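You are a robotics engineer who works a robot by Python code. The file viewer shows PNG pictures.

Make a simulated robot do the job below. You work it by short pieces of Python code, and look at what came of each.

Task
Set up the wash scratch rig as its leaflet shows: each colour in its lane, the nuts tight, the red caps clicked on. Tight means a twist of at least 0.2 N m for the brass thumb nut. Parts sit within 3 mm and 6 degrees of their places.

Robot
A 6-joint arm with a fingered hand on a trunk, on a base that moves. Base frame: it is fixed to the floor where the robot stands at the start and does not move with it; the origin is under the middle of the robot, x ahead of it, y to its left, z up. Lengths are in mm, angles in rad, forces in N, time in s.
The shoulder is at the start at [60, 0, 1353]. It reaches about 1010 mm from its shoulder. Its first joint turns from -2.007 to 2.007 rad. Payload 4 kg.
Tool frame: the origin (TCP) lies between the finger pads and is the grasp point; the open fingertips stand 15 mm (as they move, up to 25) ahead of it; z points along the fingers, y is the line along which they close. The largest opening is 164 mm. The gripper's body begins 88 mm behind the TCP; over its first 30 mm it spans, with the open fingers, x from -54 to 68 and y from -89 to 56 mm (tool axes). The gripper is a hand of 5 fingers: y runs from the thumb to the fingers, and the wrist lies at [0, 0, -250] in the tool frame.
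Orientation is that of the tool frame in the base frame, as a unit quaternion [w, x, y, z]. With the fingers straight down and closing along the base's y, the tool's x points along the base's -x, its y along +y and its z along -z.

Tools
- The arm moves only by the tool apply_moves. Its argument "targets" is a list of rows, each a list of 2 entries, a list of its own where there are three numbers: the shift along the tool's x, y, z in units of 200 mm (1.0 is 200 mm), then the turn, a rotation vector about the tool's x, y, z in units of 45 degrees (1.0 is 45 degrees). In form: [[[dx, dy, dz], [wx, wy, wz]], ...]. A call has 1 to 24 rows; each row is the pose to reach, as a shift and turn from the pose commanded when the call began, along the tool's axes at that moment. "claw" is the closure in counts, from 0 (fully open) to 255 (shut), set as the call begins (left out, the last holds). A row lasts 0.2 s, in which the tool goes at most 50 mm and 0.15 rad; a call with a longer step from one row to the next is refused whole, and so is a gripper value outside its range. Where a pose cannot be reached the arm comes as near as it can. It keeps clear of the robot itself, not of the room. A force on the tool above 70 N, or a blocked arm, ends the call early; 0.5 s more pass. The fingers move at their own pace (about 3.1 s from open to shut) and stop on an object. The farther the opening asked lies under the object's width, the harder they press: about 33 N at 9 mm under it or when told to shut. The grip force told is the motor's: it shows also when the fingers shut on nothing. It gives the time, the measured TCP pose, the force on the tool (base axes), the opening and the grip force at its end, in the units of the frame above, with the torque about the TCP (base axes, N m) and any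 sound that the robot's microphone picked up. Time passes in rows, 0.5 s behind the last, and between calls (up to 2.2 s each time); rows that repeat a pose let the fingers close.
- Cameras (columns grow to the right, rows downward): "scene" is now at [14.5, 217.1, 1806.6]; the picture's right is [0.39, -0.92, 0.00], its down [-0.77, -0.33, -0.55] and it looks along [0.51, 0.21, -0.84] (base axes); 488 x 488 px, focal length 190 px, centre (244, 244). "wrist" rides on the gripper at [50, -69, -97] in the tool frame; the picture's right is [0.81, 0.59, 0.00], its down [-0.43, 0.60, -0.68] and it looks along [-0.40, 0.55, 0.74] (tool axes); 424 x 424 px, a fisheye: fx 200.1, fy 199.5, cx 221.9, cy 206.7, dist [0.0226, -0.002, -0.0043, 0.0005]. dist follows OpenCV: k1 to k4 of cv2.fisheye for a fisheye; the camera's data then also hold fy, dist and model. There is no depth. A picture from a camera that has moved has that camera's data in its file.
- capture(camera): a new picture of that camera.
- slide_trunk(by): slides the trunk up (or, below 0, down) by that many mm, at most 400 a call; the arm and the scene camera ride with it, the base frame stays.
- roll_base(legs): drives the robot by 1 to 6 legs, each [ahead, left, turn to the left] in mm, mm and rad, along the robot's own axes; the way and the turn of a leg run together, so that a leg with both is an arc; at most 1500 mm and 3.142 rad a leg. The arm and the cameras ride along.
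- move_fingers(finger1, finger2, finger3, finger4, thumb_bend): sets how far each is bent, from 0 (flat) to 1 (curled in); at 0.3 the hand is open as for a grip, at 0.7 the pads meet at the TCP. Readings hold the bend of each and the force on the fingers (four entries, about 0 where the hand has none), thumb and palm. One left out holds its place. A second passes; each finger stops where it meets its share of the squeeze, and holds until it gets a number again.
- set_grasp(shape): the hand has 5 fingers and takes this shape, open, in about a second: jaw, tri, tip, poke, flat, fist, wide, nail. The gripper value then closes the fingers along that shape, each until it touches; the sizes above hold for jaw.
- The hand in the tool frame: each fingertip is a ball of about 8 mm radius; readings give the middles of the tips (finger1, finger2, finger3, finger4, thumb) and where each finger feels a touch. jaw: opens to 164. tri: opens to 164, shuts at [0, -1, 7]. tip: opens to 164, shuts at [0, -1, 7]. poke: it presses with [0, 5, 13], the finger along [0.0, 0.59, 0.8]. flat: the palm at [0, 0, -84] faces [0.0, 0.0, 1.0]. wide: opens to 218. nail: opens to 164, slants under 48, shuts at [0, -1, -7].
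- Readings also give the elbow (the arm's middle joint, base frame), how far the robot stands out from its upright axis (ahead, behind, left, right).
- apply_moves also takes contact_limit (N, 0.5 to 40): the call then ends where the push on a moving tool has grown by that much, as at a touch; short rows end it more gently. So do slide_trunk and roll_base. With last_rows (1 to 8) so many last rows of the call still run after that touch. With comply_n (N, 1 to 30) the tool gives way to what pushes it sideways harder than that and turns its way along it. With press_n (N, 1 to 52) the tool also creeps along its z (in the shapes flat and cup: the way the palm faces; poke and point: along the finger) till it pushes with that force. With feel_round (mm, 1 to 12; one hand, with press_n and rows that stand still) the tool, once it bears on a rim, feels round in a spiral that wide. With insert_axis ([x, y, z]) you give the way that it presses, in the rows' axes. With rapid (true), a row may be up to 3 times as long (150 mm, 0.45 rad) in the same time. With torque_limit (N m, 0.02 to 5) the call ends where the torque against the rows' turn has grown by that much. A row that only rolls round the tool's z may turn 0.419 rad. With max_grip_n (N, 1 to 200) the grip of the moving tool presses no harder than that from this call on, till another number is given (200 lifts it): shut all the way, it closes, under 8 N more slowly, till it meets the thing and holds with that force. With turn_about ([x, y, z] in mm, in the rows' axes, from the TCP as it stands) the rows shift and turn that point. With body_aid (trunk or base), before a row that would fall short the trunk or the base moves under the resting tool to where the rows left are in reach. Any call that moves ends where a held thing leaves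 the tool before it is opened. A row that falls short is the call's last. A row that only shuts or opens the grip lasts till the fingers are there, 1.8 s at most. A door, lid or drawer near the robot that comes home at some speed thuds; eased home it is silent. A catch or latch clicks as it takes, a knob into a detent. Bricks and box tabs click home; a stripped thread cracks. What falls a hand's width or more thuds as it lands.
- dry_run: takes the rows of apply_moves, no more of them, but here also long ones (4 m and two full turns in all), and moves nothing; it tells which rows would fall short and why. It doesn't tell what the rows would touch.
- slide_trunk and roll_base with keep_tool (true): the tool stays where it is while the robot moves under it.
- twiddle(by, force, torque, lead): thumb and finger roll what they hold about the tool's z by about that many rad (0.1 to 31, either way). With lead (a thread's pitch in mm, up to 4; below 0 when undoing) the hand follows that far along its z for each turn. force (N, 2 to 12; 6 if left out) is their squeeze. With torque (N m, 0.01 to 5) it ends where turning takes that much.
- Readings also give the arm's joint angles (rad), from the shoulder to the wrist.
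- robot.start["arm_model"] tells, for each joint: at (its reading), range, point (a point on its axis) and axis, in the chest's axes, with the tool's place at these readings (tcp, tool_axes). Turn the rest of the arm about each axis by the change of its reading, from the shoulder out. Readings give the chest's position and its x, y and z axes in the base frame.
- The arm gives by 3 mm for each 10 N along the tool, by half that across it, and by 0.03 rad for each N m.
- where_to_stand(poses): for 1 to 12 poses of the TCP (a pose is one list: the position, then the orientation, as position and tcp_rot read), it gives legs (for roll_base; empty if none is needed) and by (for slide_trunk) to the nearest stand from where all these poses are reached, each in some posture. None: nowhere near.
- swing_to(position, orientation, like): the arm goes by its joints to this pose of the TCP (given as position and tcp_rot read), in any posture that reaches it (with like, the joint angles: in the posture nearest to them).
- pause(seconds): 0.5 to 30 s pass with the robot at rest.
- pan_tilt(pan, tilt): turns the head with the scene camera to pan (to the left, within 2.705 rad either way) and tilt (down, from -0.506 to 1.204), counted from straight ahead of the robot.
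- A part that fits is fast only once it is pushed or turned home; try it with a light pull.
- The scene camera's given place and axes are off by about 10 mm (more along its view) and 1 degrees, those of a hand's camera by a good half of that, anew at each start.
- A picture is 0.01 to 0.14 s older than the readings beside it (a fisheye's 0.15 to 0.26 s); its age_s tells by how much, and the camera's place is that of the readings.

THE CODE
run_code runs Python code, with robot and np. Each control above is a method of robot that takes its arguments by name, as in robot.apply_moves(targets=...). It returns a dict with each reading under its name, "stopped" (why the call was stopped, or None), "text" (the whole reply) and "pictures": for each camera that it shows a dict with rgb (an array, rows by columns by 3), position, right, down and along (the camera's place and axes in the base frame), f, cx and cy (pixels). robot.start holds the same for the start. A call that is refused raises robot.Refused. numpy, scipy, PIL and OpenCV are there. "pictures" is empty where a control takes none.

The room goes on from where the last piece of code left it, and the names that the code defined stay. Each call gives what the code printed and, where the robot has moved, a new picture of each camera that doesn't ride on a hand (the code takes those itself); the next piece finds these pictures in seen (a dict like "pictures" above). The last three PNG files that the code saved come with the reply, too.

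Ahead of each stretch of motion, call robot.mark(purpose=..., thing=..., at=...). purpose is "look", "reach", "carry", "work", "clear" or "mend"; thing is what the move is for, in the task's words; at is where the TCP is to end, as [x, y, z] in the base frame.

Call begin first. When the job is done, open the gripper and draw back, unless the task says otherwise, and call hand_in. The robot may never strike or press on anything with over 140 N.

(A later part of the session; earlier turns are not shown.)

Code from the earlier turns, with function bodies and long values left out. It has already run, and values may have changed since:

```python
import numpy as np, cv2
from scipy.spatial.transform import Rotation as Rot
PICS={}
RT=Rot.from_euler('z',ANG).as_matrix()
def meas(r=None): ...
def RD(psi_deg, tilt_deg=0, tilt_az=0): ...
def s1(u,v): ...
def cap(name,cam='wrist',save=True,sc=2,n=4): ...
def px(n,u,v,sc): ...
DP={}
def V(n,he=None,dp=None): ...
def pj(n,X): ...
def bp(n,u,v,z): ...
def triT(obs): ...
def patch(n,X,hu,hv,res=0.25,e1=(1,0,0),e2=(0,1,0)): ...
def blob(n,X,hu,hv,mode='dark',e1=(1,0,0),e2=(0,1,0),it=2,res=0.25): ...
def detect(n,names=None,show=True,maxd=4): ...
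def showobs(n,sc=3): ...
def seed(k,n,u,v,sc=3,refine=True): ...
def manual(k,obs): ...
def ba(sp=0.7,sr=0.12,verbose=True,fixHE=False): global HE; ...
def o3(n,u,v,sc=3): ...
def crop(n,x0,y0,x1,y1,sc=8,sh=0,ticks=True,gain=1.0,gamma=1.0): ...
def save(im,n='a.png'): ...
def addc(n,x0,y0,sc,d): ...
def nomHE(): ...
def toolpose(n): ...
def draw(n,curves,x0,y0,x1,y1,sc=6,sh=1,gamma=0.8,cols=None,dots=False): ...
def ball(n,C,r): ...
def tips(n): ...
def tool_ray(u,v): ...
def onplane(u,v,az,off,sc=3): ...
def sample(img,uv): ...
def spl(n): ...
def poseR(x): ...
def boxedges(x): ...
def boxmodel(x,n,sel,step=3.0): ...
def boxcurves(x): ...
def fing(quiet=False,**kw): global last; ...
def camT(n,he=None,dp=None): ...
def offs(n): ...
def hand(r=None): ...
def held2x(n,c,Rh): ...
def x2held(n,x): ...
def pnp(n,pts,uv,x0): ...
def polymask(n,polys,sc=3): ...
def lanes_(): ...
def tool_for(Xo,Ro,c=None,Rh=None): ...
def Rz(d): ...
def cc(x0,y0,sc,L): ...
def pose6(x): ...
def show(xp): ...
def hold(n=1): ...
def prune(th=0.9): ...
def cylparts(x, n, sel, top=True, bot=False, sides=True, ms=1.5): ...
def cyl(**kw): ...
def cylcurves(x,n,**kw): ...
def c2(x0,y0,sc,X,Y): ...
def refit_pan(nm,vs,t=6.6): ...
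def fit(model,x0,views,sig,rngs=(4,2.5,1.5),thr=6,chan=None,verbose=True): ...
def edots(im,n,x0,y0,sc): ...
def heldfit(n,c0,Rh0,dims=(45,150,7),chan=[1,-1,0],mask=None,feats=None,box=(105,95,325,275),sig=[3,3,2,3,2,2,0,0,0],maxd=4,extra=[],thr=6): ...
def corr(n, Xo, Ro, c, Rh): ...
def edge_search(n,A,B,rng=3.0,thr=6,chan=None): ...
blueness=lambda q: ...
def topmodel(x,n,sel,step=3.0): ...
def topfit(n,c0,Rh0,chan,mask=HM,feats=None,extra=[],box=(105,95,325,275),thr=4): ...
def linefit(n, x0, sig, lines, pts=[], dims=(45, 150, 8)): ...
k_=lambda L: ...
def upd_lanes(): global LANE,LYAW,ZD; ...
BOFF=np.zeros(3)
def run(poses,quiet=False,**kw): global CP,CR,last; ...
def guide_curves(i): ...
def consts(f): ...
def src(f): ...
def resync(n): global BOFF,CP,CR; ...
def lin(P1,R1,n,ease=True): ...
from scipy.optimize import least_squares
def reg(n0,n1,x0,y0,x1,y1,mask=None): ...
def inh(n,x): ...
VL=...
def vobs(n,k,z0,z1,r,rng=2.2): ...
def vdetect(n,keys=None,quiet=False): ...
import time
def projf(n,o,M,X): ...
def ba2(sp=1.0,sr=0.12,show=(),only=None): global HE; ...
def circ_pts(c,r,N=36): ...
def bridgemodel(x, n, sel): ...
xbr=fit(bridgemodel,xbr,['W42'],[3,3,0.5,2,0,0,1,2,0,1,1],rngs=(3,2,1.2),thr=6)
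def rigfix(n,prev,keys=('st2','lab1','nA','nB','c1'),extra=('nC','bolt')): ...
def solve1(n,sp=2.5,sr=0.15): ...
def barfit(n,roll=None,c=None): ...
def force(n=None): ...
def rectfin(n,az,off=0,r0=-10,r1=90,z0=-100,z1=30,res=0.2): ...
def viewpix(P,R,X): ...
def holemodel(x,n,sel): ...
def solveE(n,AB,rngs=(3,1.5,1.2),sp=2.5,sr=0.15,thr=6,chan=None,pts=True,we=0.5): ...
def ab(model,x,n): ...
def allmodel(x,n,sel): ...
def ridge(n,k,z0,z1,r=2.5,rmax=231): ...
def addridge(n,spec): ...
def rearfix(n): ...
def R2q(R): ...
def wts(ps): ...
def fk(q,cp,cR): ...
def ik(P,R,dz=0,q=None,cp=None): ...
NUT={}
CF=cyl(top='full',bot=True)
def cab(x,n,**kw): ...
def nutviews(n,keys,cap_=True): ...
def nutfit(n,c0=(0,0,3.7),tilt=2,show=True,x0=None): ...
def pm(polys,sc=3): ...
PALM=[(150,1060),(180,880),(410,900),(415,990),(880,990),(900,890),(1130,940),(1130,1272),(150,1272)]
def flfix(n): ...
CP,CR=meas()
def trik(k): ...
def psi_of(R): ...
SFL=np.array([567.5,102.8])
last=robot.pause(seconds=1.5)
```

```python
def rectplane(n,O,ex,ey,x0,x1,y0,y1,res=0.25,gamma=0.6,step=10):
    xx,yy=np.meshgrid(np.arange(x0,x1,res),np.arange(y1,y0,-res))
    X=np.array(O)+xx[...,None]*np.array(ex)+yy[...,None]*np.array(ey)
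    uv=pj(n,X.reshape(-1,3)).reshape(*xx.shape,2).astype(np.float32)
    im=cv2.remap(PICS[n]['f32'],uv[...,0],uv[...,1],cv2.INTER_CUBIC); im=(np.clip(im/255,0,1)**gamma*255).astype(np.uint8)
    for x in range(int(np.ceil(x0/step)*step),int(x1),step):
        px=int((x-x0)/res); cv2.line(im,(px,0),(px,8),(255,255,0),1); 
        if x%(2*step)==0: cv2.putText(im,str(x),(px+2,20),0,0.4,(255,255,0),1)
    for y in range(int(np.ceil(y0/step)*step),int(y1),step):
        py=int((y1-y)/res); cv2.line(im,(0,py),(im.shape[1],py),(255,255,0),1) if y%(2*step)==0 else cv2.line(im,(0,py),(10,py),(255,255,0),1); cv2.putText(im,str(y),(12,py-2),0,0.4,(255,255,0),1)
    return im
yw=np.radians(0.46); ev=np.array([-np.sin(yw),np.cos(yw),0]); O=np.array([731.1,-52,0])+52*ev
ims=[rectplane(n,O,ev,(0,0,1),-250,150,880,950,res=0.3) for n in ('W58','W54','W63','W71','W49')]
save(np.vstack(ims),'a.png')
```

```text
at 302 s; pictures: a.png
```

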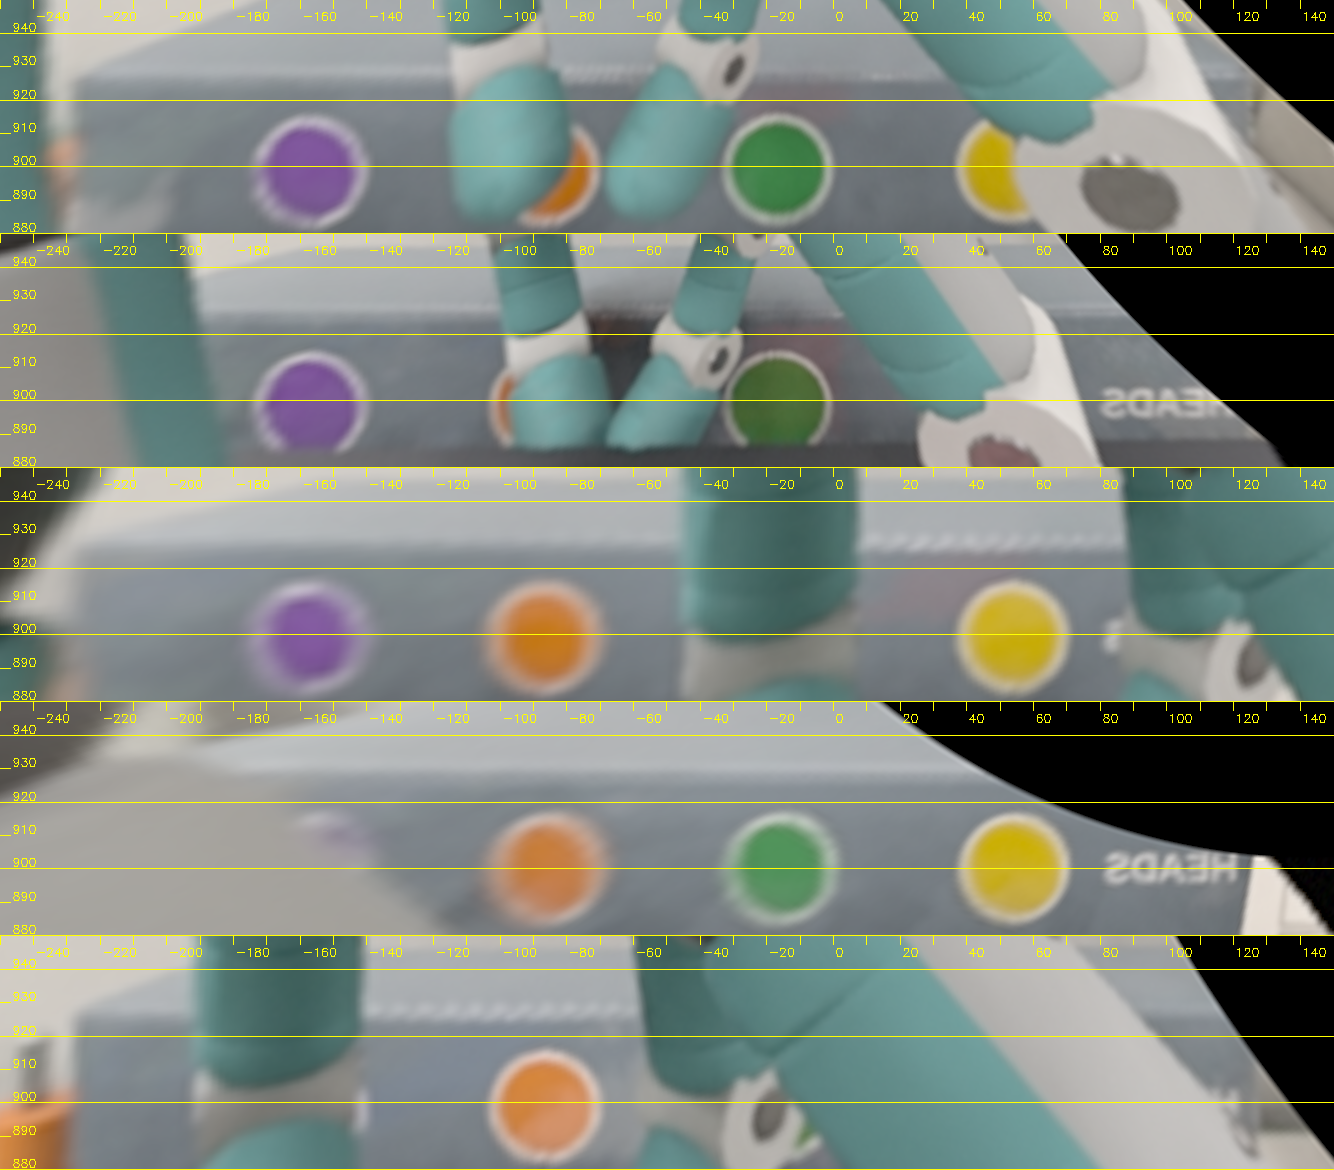

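```python
DP['W69']=DP['W68'].copy(); PICS['W69']['mask']=pm([[(90,900),(90,420),(200,320),(400,240),(460,300),(380,440),(290,480),(400,900)],[(1000,120),(1160,130),(1240,500),(1170,930),(880,930),(1010,400)],PALM])
for k,uv in (('nD',(739,155)),('nC',(530,644)),('w4',(388,524))): seed(k,'W69',*uv,refine=False)
solveE('W69',[ab(bridgemodel,xbr,'W69'),cab(NUT['nC'],'W69',top='full',bot=True)],rngs=(3,2,1.2))
DP['W70']=DP['W71']=DP['W69'].copy()
c,e=triT([('W63',853/3-.33,535/3-.33),('W68',688/3-.33,112/3-.33),('W69',904/3-.33,248/3-.33),('W67',871/3-.33,577/3-.33)]); print(c,e)
def rayT(n,u,v):
    o,M=camT(n); return o,(bp(n,u,v,800.)-o)/np.linalg.norm(bp(n,u,v,800.)-o)
for n,u,v in (('W71',1272,313),('W71',1150,287),('W63',918,705),('W67',975,775),('W50',620,865),('W51',582,1015),('W52',565,1015)):
    o,M=camT(n); p=PICS[n]
    q=np.array([(u/3-.33-p['cx'])/p['f'],(v/3-.33-p['cy'])/p['fy']]); td=np.linalg.norm(q); th=td
    for _ in range(8): th=td/(1+th**2*(p['dist'][0]+th**2*(p['dist'][1]+th**2*(p['dist'][2]+th**2*p['dist'][3]))))
    d=M@np.r_[np.sin(th)*q/td,np.cos(th)]; t=(c[1]-o[1])/d[1]; print(n,o+t*d)
xn=fit(CF,np.r_[567.4,103,894.3,12.85,12,0,0],['W68','W71'],[2,2,3,0,0,0,0],rngs=(3,2,1.2),thr=6)
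```

```text
W69 TCP [567.79 102.62 917.04] rot [0.07 0.02 0.06] off [ 0.29 -0.18  0.04] sd [0.2  0.2  0.25] edges 239 0.2 {'nD': 0.4, 'nC': 0.5, 'w4': 0.2}
[658.3  133.41 822.29] [1.0, 0.9, 0.1, 0.1]
W71 [712.43 133.41 918.2 ]
W71 [693.54 133.41 896.2 ]
W63 [672.27 133.41 902.18]
W67 [823.59 133.41 830.77]
W50 [690.   133.41 894.94]
W51 [717.28 133.41 932.11]
W52 [706.9  133.41 909.05]
x [567.76 102.35 894.24  12.85  12.     0.     0.  ] sd [0.08 0.07 0.13 0.   0.   0.   0.  ] [('W68', 166, 0.34), ('W71', 164, 0.21)]
at 302 s; pictures: none, as the robot has not moved
```

```python
MCP=np.array([42.,-95.]);FL_=np.array([58.7,33.8,21.4])
def fpts(q1,q2,q3):
    a=np.cumsum([q1,-q2,-q3]); p=[MCP]
    for L,t in zip(FL_,a): p.append(p[-1]+L*np.array([np.sin(t),np.cos(t)]))
    return np.array(p)
from functools import lru_cache
@lru_cache(None)
def fik(r,z,k=0.62):
    s=least_squares(lambda q:fpts(q[0],q[1],k*q[1])[-1]-[r,z],[0.4,0.6],bounds=([-1,0],[2,2])); return fpts(s.x[0],s.x[1],k*s.x[1])
print(fik(21.8,5.8).round(1).tolist(),fik(48,6.8).round(1).tolist(),fik(119,-10.5).round(1).tolist(),fik(93,5.6).round(1).tolist())
FAZ=[-18,54,126,198,270]
CURL=np.array([MCP,[52,-37],[30,-10.5],[6.7,-15]])
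def handpts(fs,body=True):
    P=[];Rr=[];ID=[]
    for i,(az,f) in enumerate(zip(FAZ,fs)):
        p=f if isinstance(f,np.ndarray) else fik(*f); e=np.array([np.cos(np.radians(az)),np.sin(np.radians(az))])
        for j,(rad0,rad1,m) in enumerate([(11,9.5,10),(9.5,8.8,8),(8.8,8.3,6)]):
            for w in np.linspace(0,1,m+1)[1:]:
                q=p[j]*(1-w)+p[j+1]*w; P.append([*(q[0]*e),q[1]]); Rr.append(rad0*(1-w)+rad1*w); ID.append(i*3+j)
    if body:
        for a in range(0,360,20):
            for z in(-97,-125): P.append([43*np.cos(np.radians(a)),43*np.sin(np.radians(a)),z]);Rr.append(13);ID.append(15)
        for z in(-170,-220,-260): P.append([0,0,z]);Rr.append(55);ID.append(16)
        P.append([52,-72,-108]);Rr.append(24);ID.append(17)
    return np.array(P),np.array(Rr),np.array(ID)
IDN=[f+l for f in['f1','f2','f3','f4','th'] for l in'PMD']+['palm','wrist','cam']
CY,SY=np.cos(yw),np.sin(yw); RIG0=np.array([630.4,-52.46])
def sbox(X,lo,hi):
    d=np.maximum(np.array(lo)-X,X-np.array(hi)); return np.linalg.norm(np.maximum(d,0),axis=-1)+np.minimum(d.max(-1),0)
def scyl(X,c,r,z1,z0=800):
    d=np.stack([np.hypot(X[...,0]-c[0],X[...,1]-c[1])-r,np.maximum(X[...,2]-z1,z0-X[...,2])],-1); return np.linalg.norm(np.maximum(d,0),axis=-1)+np.minimum(d.max(-1),0)
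def rigc(X):
    d=X[...,:2]-RIG0; return np.stack([d[...,0]*CY+d[...,1]*SY,-d[...,0]*SY+d[...,1]*CY,X[...,2]],-1)
EXTRA={}
def obst(X,skip=()):
    Y=rigc(X); D={}
    D['house']=sbox(Y,[100.7,-176.5,800],[156,177,929])
    D['deck']=sbox(Y,[-97.5,-179,800],[156,179,865])
    D['panel']=np.min([sbox(Y,[-75,v-22.5,800],[75,v+22.5,873]) for v in(-105,-35,35,105)],0)
    D['bar']=np.min([sbox(Y,[u-10,-170,873],[u+10,170,881]) for u in(-62,62)],0)
    D['post']=np.min([np.minimum(scyl(Y,(0,v),8.8,898.5),scyl(Y,(0,v),5.8,925.5)) for v in(-155,155)],0)
    a=-( (X[...,0]-658.3)-0.5*(X[...,2]-822.3))/np.hypot(1,.5); b=133-X[...,1]
    D['leaf']=np.hypot(np.maximum(a,0),np.maximum(b,0))+np.minimum(np.maximum(a,b),0)
    D['table']=X[...,2]-819.5; D['wall']=805-X[...,0]
    for k,f in EXTRA.items(): D[k]=f(X)
    return {k:v for k,v in D.items() if k not in skip}
def clear(P,R,H,skip=(),detail=False):
    X=P+H[0]@R.T; D=obst(X,skip); out={k:(v-H[1]) for k,v in D.items()}
    if detail: return {k:(round(float(v.min()),1),IDN[H[2][v.argmin()]]) for k,v in out.items() if v.min()<detail}
    return min(v.min() for v in out.values())
def Rlean(psi,tau,lam):
    # hand leans by tau toward azimuth lam
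    ax=np.array([-np.sin(np.radians(lam)),np.cos(np.radians(lam)),0]); return Rot.from_rotvec(ax*np.radians(tau)).as_matrix()@RD(psi)
print(Rlean(0,14,180)[:,2],RD(0,14,0)[:,2])
FLAT=(119,-10.5);CREPT=(93,5.6)
def tipH(r,idle=FLAT): return handpts([idle,(r,6.2),(r,6.2),idle,(r,6.2)])
P,R=toolpose('W57'); print(clear(P,R,handpts([CREPT,(17,6),(17,6),CREPT,(17,6)]),skip=('bar',),detail=15))
for k in('FL','FR'): EXTRA['nut'+k]=(lambda X,c=VL[k].copy():scyl(X,c,12.8,895))
```

```text
[[42.0, -95.0], [54.1, -37.6], [38.6, -7.5], [21.8, 5.8]] [[42.0, -95.0], [69.0, -42.9], [61.3, -10.0], [48.0, 6.8]] [[42.0, -95.0], [81.5, -51.6], [104.3, -26.6], [118.7, -10.8]] [[42.0, -95.0], [75.0, -46.5], [87.7, -15.1], [93.0, 5.6]]
[ 0.24 -0.   -0.97] [ 0.24  0.   -0.97]
{'house': (-1.6, 'f2M'), 'deck': (6.8, 'f4D'), 'panel': (-1.2, 'f4D')}
at 302 s; pictures: none, as the robot has not moved
```

```python
def feas(c,zc,R,Hs,zlo=882,zhi=895,skip=(),m=0.5,tipsel=(1,2,4),r=19.5):
    P=np.r_[c,zc]-R@np.array([0,0,6.2])
    hs=[zc+(R@np.array([r*np.cos(np.radians(FAZ[i])),r*np.sin(np.radians(FAZ[i])),0]))[2] for i in tipsel]
    if min(hs)<zlo or max(hs)>zhi: return -9
    return min(clear(P,R,H,skip) for H in Hs)
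def windows(v,ang,th):
    ok=np.array(v)>=th; best=(0,0,0); i=0; n=len(ok)
    while i<n:
        if ok[i]:
            j=i
            while j+1<n and ok[j+1]: j+=1
            if ang[j]-ang[i]>=best[0]: best=(ang[j]-ang[i]+0.01,ang[i],ang[j])
            i=j+1
        else: i+=1
    return best
Hs=[tipH(21.5)]
ang=np.arange(-100,101,5)
import itertools
t=time.time()
for k in('RL','RR'):
    res=[]
    for tau,lam,zc in itertools.product((10,14,18,22,26),(120,140,160,180,200,220,240),(888,889.5,891)):
        v=[feas(VL[k],zc,Rlean(p,tau,lam),Hs) for p in ang]; w=windows(v,ang,0)
        res.append((w,round(max(v),1),ang[np.argmax(v)],'b',tau,lam,zc))
        v=[feas(VL[k],zc,Rlean(p,tau,lam+p),Hs) for p in ang]; w=windows(v,ang,0)
        res.append((w,round(max(v),1),ang[np.argmax(v)],'a',tau,lam,zc))
    res.sort(key=lambda q:(-q[0][0],-q[1])); print(k)
    for q in res[:10]: print('  ',[np.round(x,1).tolist() if not isinstance(x,str) else x for x in q])
print(time.time()-t)
```

```text
RL
   [[0, 0, 0], -2.5, -15, 'b', 18, 180, 888]
   [[0, 0, 0], -2.9, -15, 'a', 18, 200, 888]
   [[0, 0, 0], -3.0, -95, 'b', 18, 200, 891]
   [[0, 0, 0], -3.2, -15, 'a', 18, 180, 889.5]
   [[0, 0, 0], -3.4, -100, 'b', 22, 200, 891]
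   [[0, 0, 0], -3.6, -95, 'b', 14, 200, 891]
   [[0, 0, 0], -4.1, -95, 'b', 18, 200, 889.5]
   [[0, 0, 0], -4.1, -100, 'b', 22, 200, 889.5]
   [[0, 0, 0], -4.3, -95, 'b', 14, 200, 889.5]
   [[0, 0, 0], -4.3, -20, 'b', 18, 200, 888]
RR
   [[0.0, 5.0, 5.0], 0.3, 5, 'b', 22, 240, 888]
   [[0, 0, 0], -0.2, 5, 'a', 22, 240, 888]
   [[0, 0, 0], -0.5, 85, 'a', 14, 120, 889.5]
   [[0, 0, 0], -0.7, 5, 'b', 18, 240, 888]
   [[0, 0, 0], -0.8, 85, 'b', 14, 200, 889.5]
   [[0, 0, 0], -1.0, 85, 'b', 14, 180, 891]
   [[0, 0, 0], -1.0, 5, 'a', 18, 240, 888]
   [[0, 0, 0], -1.3, 90, 'b', 18, 200, 889.5]
   [[0, 0, 0], -1.5, 100, 'b', 22, 200, 889.5]
   [[0, 0, 0], -1.6, 10, 'a', 18, 200, 888]
7.902544736862183
at 302 s; pictures: none, as the robot has not moved
```

```python
STATES={'curl':(6.7,-15),'r30':(30,6),'r48':(48,11),'r70':(70,13),'open':(90,7),'r105':(105,-1),'flat':FLAT}
def onefinger(i,f):
    H=handpts([f]*5,body=False); m=H[2]//3==i; return H[0][m],H[1][m],H[2][m]
BODY=tuple(a[handpts([FLAT]*5)[2]>=15] for a in handpts([FLAT]*5))
def pairpose(c,zt,phi,tau,beta,pair,rc=18.9):
    # returns P,R,r for pair (i,j); phi = table azimuth of the pair's bisector (pointing to the side where the two fingers stand)
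    ai,aj=np.radians(FAZ[pair[0]]),np.radians(FAZ[pair[1]]); ei=np.array([np.cos(ai),np.sin(ai),0]);ej=np.array([np.cos(aj),np.sin(aj),0])
    b=ei+ej; cb=np.linalg.norm(b)/2; b/=2*cb; sb=np.sqrt(1-cb*cb)
    r=rc*np.cos(np.radians(beta))/sb; mid=r*cb*b+[0,0,6.2]
    ab_=np.degrees(np.arctan2(b[1],b[0])); R=Rlean(phi-90+ab_,tau,phi)
    h=np.array([np.cos(np.radians(phi)),np.sin(np.radians(phi)),0])
    M=np.r_[c,zt]+h*rc*np.sin(np.radians(beta))
    return M-R@mid,R,r
def clear_many(Ps,Rs,H,skip=()):
    X=Ps[:,None,:]+np.einsum('nij,mj->nmi',Rs,H[0]); D=obst(X,skip)
    return np.min([(v-H[1]).min(1) for v in D.values()],0)
phis=np.arange(60,301,4)
def searchpair(k,pair,taus,betas,zts,dr=2.5,th=0.5):
    out=[]; oth=[i for i in range(5) if i not in pair]
    FS={(i,s):onefinger(i,f) for i in oth for s,f in STATES.items()}
    for tau,beta,zt in itertools.product(taus,betas,zts):
        pp=[pairpose(VL[k],zt,p,tau,beta,pair) for p in phis]; Ps=np.array([q[0] for q in pp]);Rs=np.array([q[1] for q in pp]); r=round(pp[0][2],1)
        base=clear_many(Ps,Rs,BODY)
        for i in pair:
            for rr in(r,r+dr): base=np.minimum(base,clear_many(Ps,Rs,onefinger(i,(rr,6.2))))
        if base.max()<th: continue
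        EXTRA['self']=lambda X:scyl(X,VL[k],12.8,897)
        C={key:clear_many(Ps,Rs,H) for key,H in FS.items()}; EXTRA.pop('self')
        best=None
        for ss in itertools.product(STATES,repeat=3):
            v=base
            for i,s in zip(oth,ss): v=np.minimum(v,C[(i,s)])
            if v.max()<th: continue
            w=windows(v,phis,th)
            if best is None or w[0]>best[0][0]: best=(w,ss,round(float(v.max()),1))
        if best: out.append((best[0],tau,beta,zt,best[1],best[2],windows(base,phis,th)))
    out.sort(key=lambda q:-q[0][0]); return out
t=time.time()
for k in('RL','RR'):
    o=searchpair(k,(0,3),(-40,-30,-20,-10,0,10,20,30,40,50),(-18,0,18),(890,)); print(k)
    for q in o[:8]: print('  ',np.round(q[0]).tolist(),q[1:6],np.round(q[6]).tolist())
print(time.time()-t)
```

```text
RL
   [4.0, 216.0, 220.0] (30, 0, 890, ('curl', 'curl', 'curl'), 0.5) [4.0, 216.0, 220.0]
RR
   [20.0, 196.0, 216.0] (20, 18, 890, ('curl', 'curl', 'curl'), 1.4) [28.0, 196.0, 224.0]
   [16.0, 200.0, 216.0] (30, 18, 890, ('curl', 'curl', 'curl'), 2.0) [16.0, 200.0, 216.0]
   [12.0, 184.0, 196.0] (10, 18, 890, ('curl', 'r105', 'open'), 0.7) [100.0, 132.0, 232.0]
   [8.0, 200.0, 208.0] (40, 18, 890, ('curl', 'curl', 'curl'), 2.2) [8.0, 200.0, 208.0]
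   [4.0, 192.0, 196.0] (10, 0, 890, ('curl', 'r105', 'open'), 0.6) [104.0, 132.0, 236.0]
   [4.0, 140.0, 144.0] (30, 0, 890, ('curl', 'curl', 'curl'), 0.5) [4.0, 140.0, 144.0]
   [4.0, 252.0, 256.0] (50, 18, 890, ('curl', 'curl', 'curl'), 2.3) [4.0, 252.0, 256.0]
   [0.0, 60.0, 60.0] (-30, -18, 890, ('curl', 'curl', 'curl'), 0.7) [0.0, 60.0, 60.0]
3.340374708175659
at 302 s; pictures: none, as the robot has not moved
```

```python
phis=np.arange(-120,121,4)
for k in('RL','RR'):
    o=searchpair(k,(1,2),(-40,-30,-20,-10,0,10,20),(-15,0,15),(890,)); print(k)
    for q in o[:5]: print('  ',np.round(q[0]).tolist(),q[1:6],np.round(q[6]).tolist())
def orbitclear(k,psi,tau,r,zt=890,rad=20,detail=False,lam=None):
    R=Rlean(psi,tau,psi+180 if lam is None else lam); H=handpts([FLAT,(r,7),(r,7),FLAT,(r,7)])
    a=np.radians(np.arange(0,360,15)); T=np.c_[VL[k][0]+rad*np.cos(a),VL[k][1]+rad*np.sin(a),np.full(len(a),zt)]
    Ps=T-R@np.array([0,-r,7.]); X=Ps[:,None,:]+H[0]@R.T; D=obst(X,skip=('bar',))
    o={kk:(round(float((v-H[1]).min()),1),IDN[H[2][(v-H[1]).min(0).argmin()]]) for kk,v in D.items()}
    return sorted(o.items(),key=lambda q:q[1][0])[:3]
for k in('RL','RR'):
    for psi in(150,165,180,195,210):
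        for tau,r in((15,90),(20,90),(25,90),(20,75)):
            print(k,psi,tau,r,orbitclear(k,psi,tau,r))
```

```text
RL
   [24.0, 20.0, 44.0] (-20, -15, 890, ('r105', 'curl', 'curl'), 0.7) [40.0, 12.0, 52.0]
   [20.0, 20.0, 40.0] (-30, -15, 890, ('r105', 'curl', 'curl'), 0.7) [60.0, 4.0, 64.0]
   [20.0, 20.0, 40.0] (-20, 0, 890, ('open', 'curl', 'curl'), 0.9) [20.0, 20.0, 40.0]
   [16.0, 28.0, 44.0] (-30, 15, 890, ('r105', 'curl', 'curl'), 1.0) [20.0, 28.0, 48.0]
   [16.0, 20.0, 36.0] (-10, -15, 890, ('r70', 'curl', 'curl'), 0.7) [20.0, 16.0, 36.0]
RR
   [36.0, -16.0, 20.0] (0, -15, 890, ('curl', 'curl', 'r70'), 0.7) [36.0, -16.0, 20.0]
   [28.0, 8.0, 36.0] (-10, -15, 890, ('flat', 'curl', 'flat'), 1.3) [72.0, -36.0, 36.0]
   [24.0, -44.0, -20.0] (-30, 15, 890, ('curl', 'r105', 'curl'), 1.0) [92.0, -44.0, 48.0]
   [24.0, -44.0, -20.0] (-20, -15, 890, ('curl', 'r105', 'curl'), 0.8) [104.0, -52.0, 52.0]
   [24.0, -8.0, 16.0] (0, 0, 890, ('curl', 'curl', 'r70'), 0.7) [24.0, -8.0, 16.0]
RL 150 15 90 [('leaf', (-25.7, 'f4D')), ('house', (8.9, 'thM')), ('panel', (10.3, 'thD'))]
RL 150 20 90 [('leaf', (-26.2, 'f4D')), ('house', (7.0, 'thM')), ('panel', (10.3, 'thD'))]
RL 150 25 90 [('leaf', (-27.0, 'f4D')), ('house', (4.1, 'thM')), ('panel', (10.3, 'thD'))]
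RL 150 20 75 [('leaf', (-39.4, 'f4D')), ('house', (-5.2, 'thM')), ('panel', (10.3, 'thD'))]
RL 165 15 90 [('leaf', (1.6, 'thD')), ('house', (8.8, 'thM')), ('panel', (10.3, 'thD'))]
RL 165 20 90 [('leaf', (1.6, 'thD')), ('house', (6.7, 'thM')), ('panel', (10.3, 'thD'))]
RL 165 25 90 [('leaf', (1.0, 'f4D')), ('house', (3.4, 'thM')), ('wall', (8.5, 'wrist'))]
RL 165 20 75 [('leaf', (-12.4, 'f4D')), ('house', (-7.0, 'thM')), ('panel', (10.3, 'thD'))]
RL 180 15 90 [('leaf', (1.6, 'thD')), ('house', (8.8, 'thM')), ('panel', (10.3, 'thD'))]
RL 180 20 90 [('leaf', (1.6, 'thD')), ('house', (6.6, 'thM')), ('panel', (10.3, 'thD'))]
RL 180 25 90 [('leaf', (1.6, 'thD')), ('house', (3.2, 'thM')), ('wall', (7.4, 'wrist'))]
RL 180 20 75 [('house', (-7.6, 'thM')), ('leaf', (0.8, 'thM')), ('panel', (10.3, 'thD'))]
RL 195 15 90 [('leaf', (1.6, 'thD')), ('house', (8.8, 'thM')), ('panel', (10.3, 'thD'))]
RL 195 20 90 [('leaf', (1.4, 'thD')), ('house', (6.7, 'thM')), ('panel', (10.3, 'thD'))]
RL 195 25 90 [('leaf', (0.6, 'thM')), ('house', (3.4, 'thM')), ('wall', (8.5, 'wrist'))]
RL 195 20 75 [('house', (-7.0, 'thM')), ('leaf', (-4.0, 'thP')), ('panel', (10.3, 'thD'))]
RL 210 15 90 [('house', (-4.6, 'f1D')), ('leaf', (1.6, 'thD')), ('panel', (10.3, 'thD'))]
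RL 210 20 90 [('house', (-7.1, 'f1D')), ('leaf', (0.9, 'thD')), ('panel', (10.3, 'thD'))]
RL 210 25 90 [('house', (-8.6, 'f1D')), ('leaf', (-0.4, 'thM')), ('panel', (10.3, 'thD'))]
RL 210 20 75 [('house', (-17.5, 'f1D')), ('leaf', (-7.3, 'thM')), ('panel', (10.3, 'thD'))]
RR 150 15 90 [('house', (-6.5, 'f4D')), ('panel', (10.3, 'thD')), ('deck', (16.7, 'thD'))]
RR 150 20 90 [('house', (-9.0, 'f4D')), ('panel', (10.3, 'thD')), ('deck', (16.7, 'thD'))]
RR 150 25 90 [('house', (-8.6, 'f4D')), ('wall', (9.1, 'wrist')), ('panel', (10.3, 'thD'))]
RR 150 20 75 [('house', (-17.5, 'f4D')), ('panel', (10.3, 'thD')), ('deck', (16.7, 'thD'))]
RR 165 15 90 [('house', (8.8, 'thM')), ('panel', (10.3, 'thD')), ('deck', (16.7, 'thD'))]
RR 165 20 90 [('house', (6.7, 'thM')), ('panel', (10.3, 'thD')), ('deck', (16.7, 'thD'))]
RR 165 25 90 [('house', (3.5, 'thM')), ('wall', (6.0, 'wrist')), ('panel', (10.3, 'thD'))]
RR 165 20 75 [('house', (-6.9, 'thM')), ('panel', (10.3, 'thD')), ('wall', (16.1, 'wrist'))]
RR 180 15 90 [('house', (8.8, 'thM')), ('panel', (10.3, 'thD')), ('deck', (16.7, 'thD'))]
RR 180 20 90 [('house', (6.6, 'thM')), ('panel', (10.3, 'thD')), ('deck', (16.7, 'thD'))]
RR 180 25 90 [('house', (3.2, 'thM')), ('wall', (5.0, 'wrist')), ('panel', (10.3, 'thD'))]
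RR 180 20 75 [('house', (-7.5, 'thM')), ('panel', (10.3, 'thD')), ('wall', (15.4, 'wrist'))]
RR 195 15 90 [('house', (8.8, 'thM')), ('panel', (10.3, 'thD')), ('deck', (16.7, 'thD'))]
RR 195 20 90 [('house', (6.7, 'thM')), ('panel', (10.3, 'thD')), ('deck', (16.7, 'thD'))]
RR 195 25 90 [('house', (3.4, 'thM')), ('wall', (6.0, 'wrist')), ('panel', (10.3, 'thD'))]
RR 195 20 75 [('house', (-7.0, 'thM')), ('panel', (10.3, 'thD')), ('wall', (16.1, 'wrist'))]
RR 210 15 90 [('house', (8.9, 'thM')), ('panel', (10.3, 'thD')), ('deck', (16.7, 'thD'))]
RR 210 20 90 [('house', (7.0, 'thM')), ('panel', (10.3, 'thD')), ('deck', (16.7, 'thD'))]
RR 210 25 90 [('house', (4.1, 'thM')), ('wall', (9.1, 'wrist')), ('panel', (10.3, 'thD'))]
RR 210 20 75 [('house', (-5.3, 'thM')), ('wall', (9.6, 'cam')), ('panel', (10.3, 'thD'))]
at 302 s; pictures: none, as the robot has not moved
```

```python
SFL=np.array([567.7,102.5]); EXTRA['nutFL']=lambda X:scyl(X,SFL,12.8,895)
resync('W69')
Rk=Rlean(-75,18,105)
TH=np.array([0,-90,7.])
def az(a): return np.array([np.cos(np.radians(a)),np.sin(np.radians(a))])
HO=handpts([FLAT,(90,7),(90,7),FLAT,(90,7)])
for a in range(0,360,45):
    T=np.r_[SFL+20*az(a),890]; print(a,clear(T-Rk@TH,Rk,HO,skip=('nutFL','bar'),detail=12))
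Pa=np.r_[SFL+[1,-3],928]; Pb=np.r_[SFL+34*az(105),890.5]-Rk@TH; print(Pb)
r=run(lin(Pa,Rk,10),claw=0,max_grip_n=200); hand()
```

```text
resync [567.79 102.62 917.04] BOFF [ 0.44  0.02 -0.64]
0 {}
45 {}
90 {}
135 {}
180 {}
225 {}
270 {'panel': (10.5, 'thD')}
315 {}
[580.49  54.75 924.97]
t 304.8  pos [568.82 101.47 928.7 ] err [0.12 1.97 0.7 ] rerr [-0.31 -0.03 -0.27] F [0.6  0.23 0.4 ] Tq [-0.01  0.01 -0.03] w 163.7 gf 0.1
tips [[112.1, -37.0, -9.3], [53.7, 73.5, 7.2], [-52.9, 73.4, 6.0], [-113.0, -36.1, -10.3], [0.0, -89.5, 7.1]] bend [0.0, 0.3, 0.3, 0.0, 0.3] ff [0.0, 0.0, 0.0, 0.0, 0.0, 0.0]
at 305 s; pictures: scene
```

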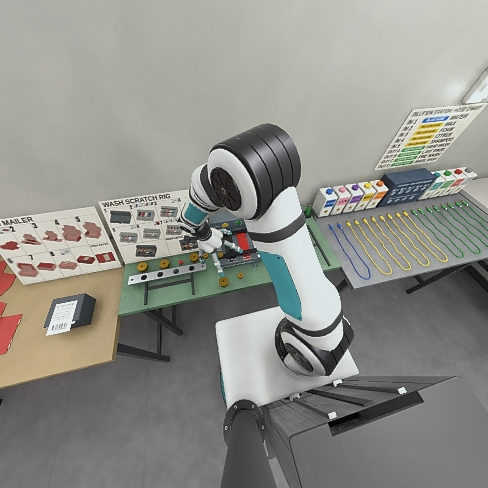

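```python
ps=lin(Pb,Rk,5); print([round(clear(P,R,HO),1) for P,R in ps])
r=run(ps)
cap('W72',sc=3); DP['W72']=np.zeros(6)
HMO_=pm([[(120,900),(120,450),(180,340),(250,230),(320,175),(400,215),(395,290),(340,400),(330,480),(400,900)],[(1055,90),(1200,130),(1260,330),(1272,500),(1230,600),(1170,930),(880,930),(935,620),(1000,600),(1030,480),(1025,380)],[(620,755),(705,755),(710,1000),(605,1000)],PALM])
PICS['W72']['mask']=HMO_
print(detect('W72',names=['st0','st1','st2','st3','nA','nD','c1','lab1','lab3','w1'],maxd=5))
```

```text
[np.float64(28.7), np.float64(25.8), np.float64(22.2), np.float64(16.7), np.float64(12.4)]
t 306.2  pos [579.19  57.2  925.9 ] err [-1.3   2.44  0.93] rerr [-0.3   0.1  -0.18] F [ 0.19  0.12 -0.3 ] Tq [ 0.03 -0.01 -0.03] w 163.7 gf 0.1
['lab1', 'lab3', 'nA']
at 306 s; pictures: scene, W72.png
```

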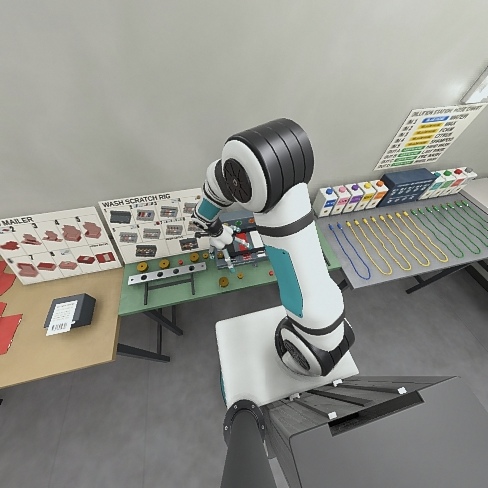

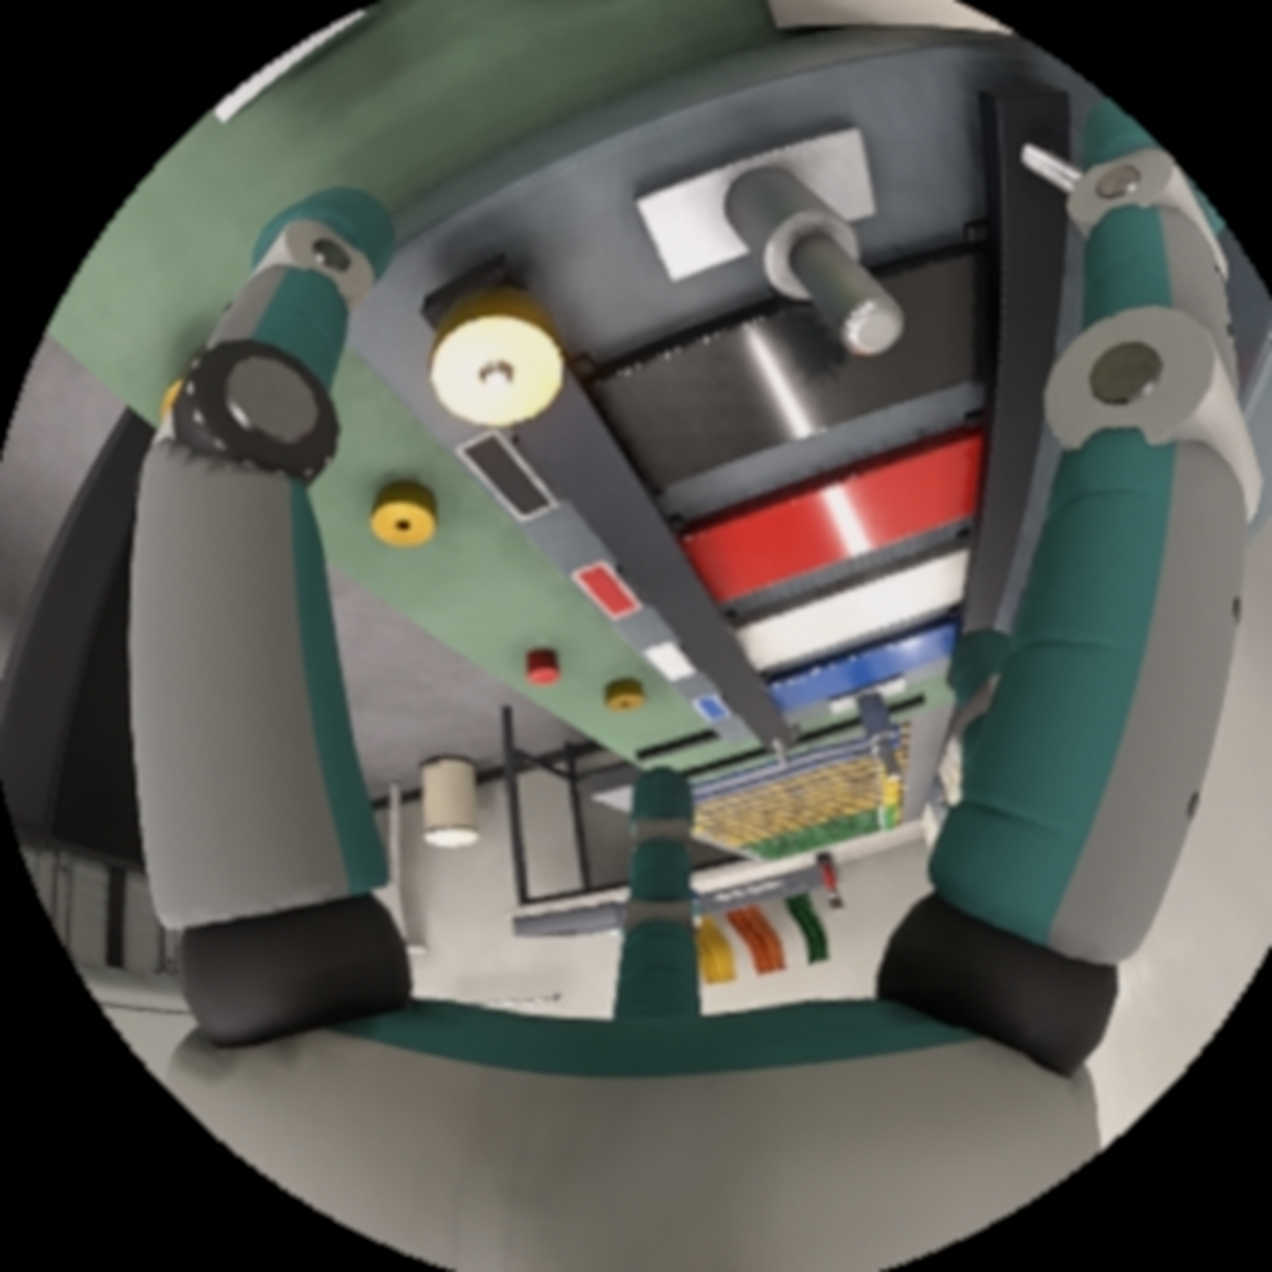

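```python
seed('nC','W72',403,524,refine=False)
solve1('W72',sp=3)
xFLn=np.r_[SFL,894.24,12.85,12]
xPL=np.r_[629.38,102.43,898.5,8.78,28]
solveE('W72',[cab(xPL,'W72',top='full'),cab(NUT['nC'],'W72',top='full',bot=True),cab(xFLn,'W72',top='full',bot=True)],rngs=(4,2,1.2))
xpin=fit(cyl(top='full'),np.r_[xPL[:2],925.5,4.0,2.0],['W72','W71','W68','W69'],[1,1,3,2,0],rngs=(3,2,1.2))
xpin2=fit(cyl(top=False),np.r_[xPL[:2],918,5.0,17],['W72','W68','W69'],[1,1,0,2,0],rngs=(3,2,1.2))
save(draw('W72',cylcurves(xPL,'W72',top='full')+cylcurves(xFLn,'W72',top='full',bot=True)+cylcurves(xpin,'W72',top='full')+cylcurves(xpin2,'W72',top=False),80,30,320,160,sc=5,dots=True),'a.png')
P,R=toolpose('W72'); print('thumb',P+R@TH-np.r_[SFL,0])
```

```text
W72 TCP [578.78  57.37 926.03] rot [-0.18  0.03 -0.15] off [-1.71  2.62  1.07] sd [0.46 0.59 0.62] res {'lab1': 0.1, 'lab3': 0.2, 'nA': 0.2, 'nC': 0.1} []
W72 TCP [578.53  57.31 925.04] rot [-0.41 -0.21 -0.33] off [-1.97  2.55  0.07] sd [0.07 0.08 0.13] edges 416 0.2 {'lab1': 0.6, 'lab3': 0.1, 'nA': 0.5, 'nC': 0.8}
x [629.47 102.86 925.29   3.67   2.  ] sd [0.07 0.12 0.18 0.05 0.  ] [('W72', 20, 0.46), ('W71', 1, 0.12), ('W68', 27, 0.22), ('W69', 21, 0.17)]
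x [629.81 102.56 918.     4.85  17.  ] sd [0.07 0.14 0.   0.06 0.  ] [('W72', 15, 0.31), ('W68', 18, 0.12), ('W69', 11, 0.69)]
thumb [-10.18  35.27 889.91]
at 306 s; pictures: a.png
```

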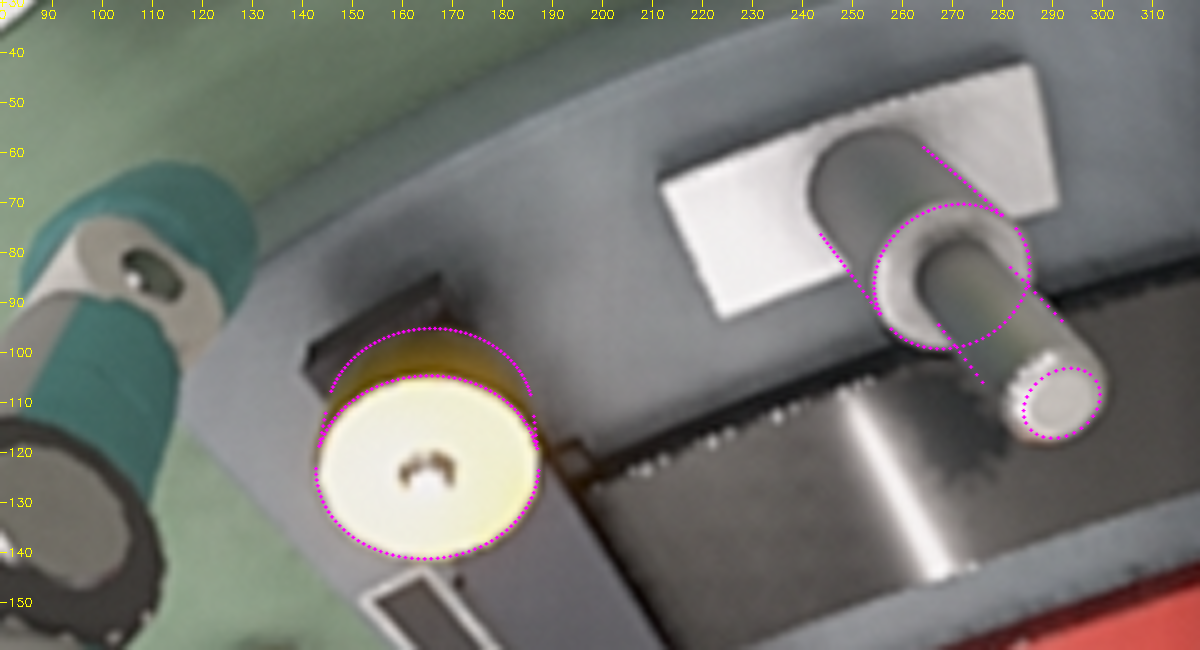

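```python
resync('W72'); Rk=CR.copy()
def thp(c,rad,a,z,R): return (np.r_[c+rad*az(a),z]-R@TH,R)
ps=[thp(SFL,rad,105,890.5,Rk) for rad in(30,24,20.5,18.5,17.5,17.5,17.5)]
r=run(ps); hand()
def state(c):
    mp,mR=meas(); P=mp-BOFF; tip=np.array(last['fingertips'][4]); T=P+mR@tip
    F=RT.T@np.array(last.get('mean force',last['ft_force'])); d=T[:2]-c; n_=d/np.linalg.norm(d); tcw=np.array([n_[1],-n_[0]])
    print('  tip r %.1f az %.1f z %.1f defl'%(np.linalg.norm(d),np.degrees(np.arctan2(d[1],d[0])),T[2]),tip-TH,'N %.1f T %.1f Fz %.1f'%(F[:2]@n_,-F[:2]@tcw,F[2]),'torque %.3f'%(-F[:2]@tcw*0.0127),'touch',last.get('touch'))
    return F[:2]@n_,-F[:2]@tcw
state(SFL)
cap('W73',sc=3)
```

```text
resync [578.53  57.31 925.04] BOFF [ 0.66 -0.11  0.86]
t 308.1  pos [586.07  38.59 925.1 ] err [ 1.89 -0.35 -0.52] rerr [0.12 0.31 0.14] F [-0.85  5.04 -1.1 ] Tq [ 0.11  0.01 -0.03] w 163.3 gf 0.1
   ['mean force: [-2.1, 2.48, -0.68]', 'touch: [-, -, -, -, [1.0, -86.7, 6.9]]']
tips [[112.1, -37.0, -9.3], [53.7, 73.5, 7.2], [-52.9, 73.4, 6.0], [-113.0, -36.1, -10.3], [0.3, -92.3, 5.3]] bend [0.0, 0.3, 0.3, 0.0, 0.3] ff [0.1, 0.0, 0.0, 0.0, 4.3, 0.0]
  tip r 19.8 az 101.9 z 890.3 defl [ 0.3 -2.3 -1.7] N 3.2 T -0.1 Fz -0.7 torque -0.002 touch [None, None, None, None, [1.0, -86.7, 6.9]]
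at 308 s; pictures: scene, W73.png
```

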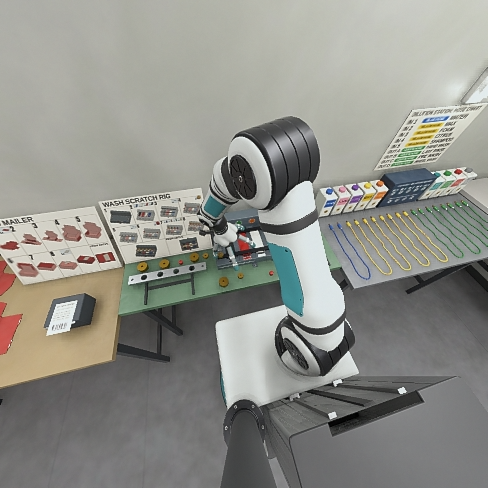

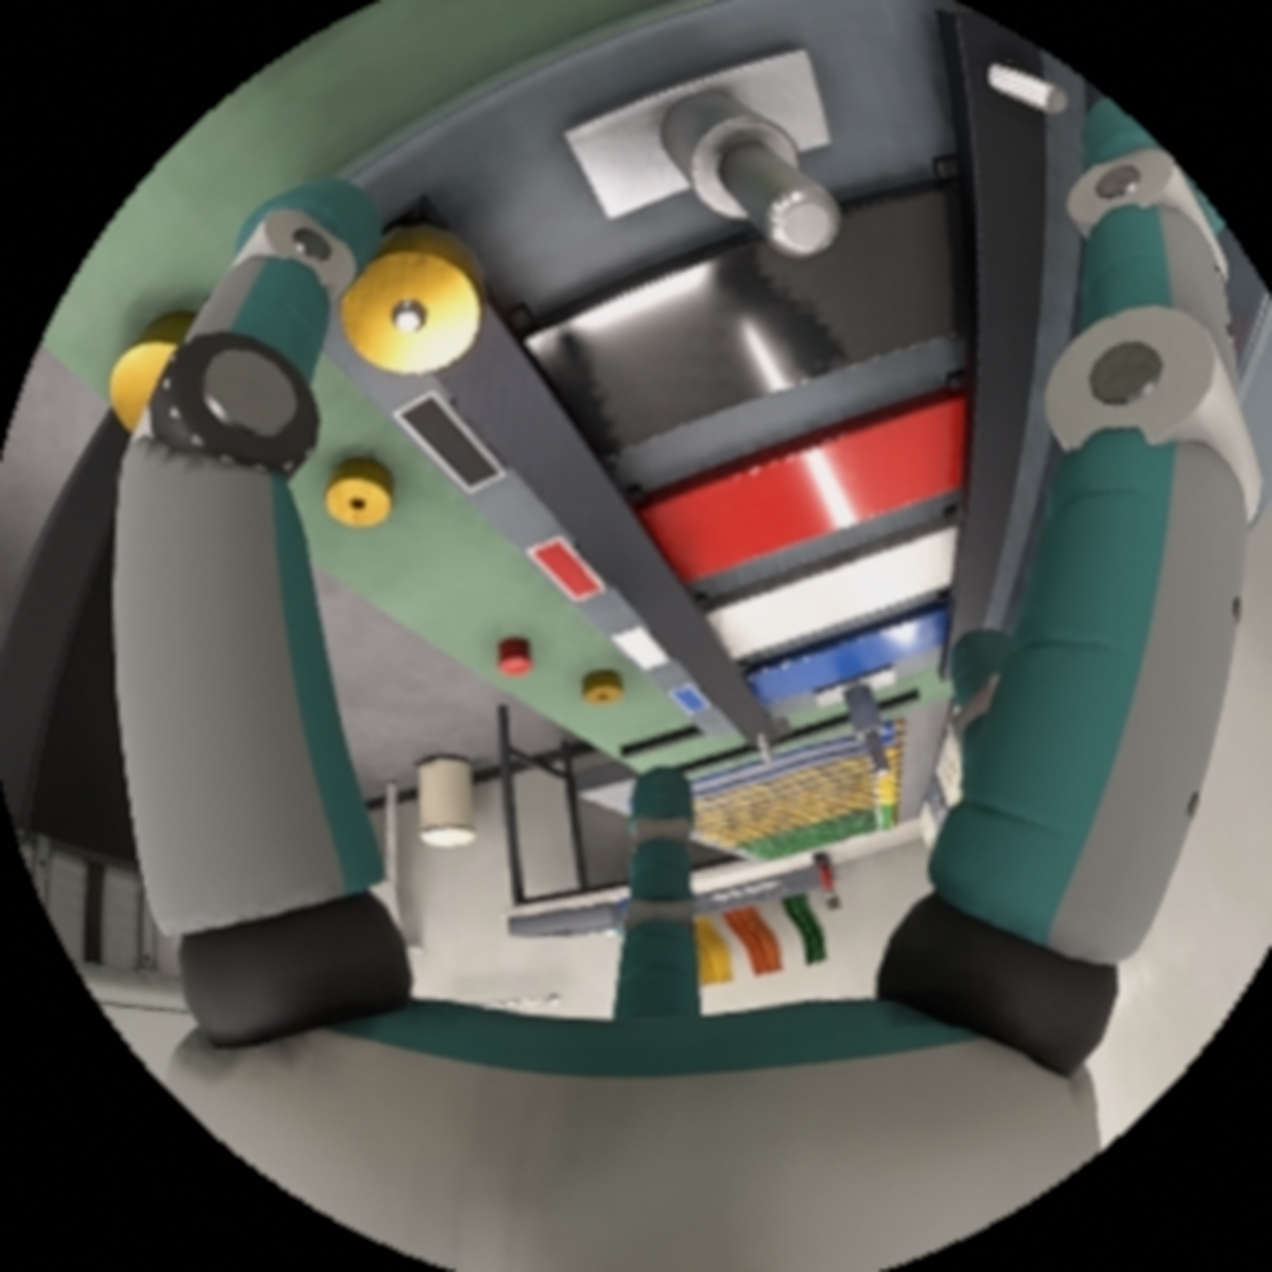

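```python
def orbit(c,a0,a1,rad,z0,z1,R,st=20,holdn=0):
    n=int(np.ceil(abs(a1-a0)/st)); ps=[thp(c,rad,a0+(a1-a0)*i/n,z0+(z1-z0)*i/n,R) for i in range(1,n+1)]
    return run(ps+[ps[-1]]*holdn,quiet=True)
def studout(n,show=False):
    # protrusion of stud over nut from picture alone
    pass
r=orbit(SFL,105,-75,16,890.5,890.5,Rk,holdn=2); print(r['stopped'],r['time']); state(SFL); cap('W74',sc=3,save=False)
r=orbit(SFL,-75,-255,16,890.5,890.5,Rk,holdn=2); print(r['stopped'],r['time']); state(SFL); cap('W75',sc=3,save=False)
save(np.hstack([crop(n,60,30,200,150,sc=4) for n in('W73','W74','W75')]),'a.png')
```

```text
None 310.7
  tip r 20.2 az -70.7 z 891.1 defl [ 0.4  0.5 -0.3] N 3.6 T 2.1 Fz 0.9 torque 0.027 touch [None, None, None, None, [-0.5, -94.9, 0.7]]
None 313.4
  tip r 18.9 az 104.3 z 889.0 defl [-0.4 -3.3 -1.3] N 4.2 T 1.3 Fz -0.5 torque 0.016 touch [None, None, None, None, [0.5, -87.1, 6.9]]
at 313 s; pictures: scene, a.png
```

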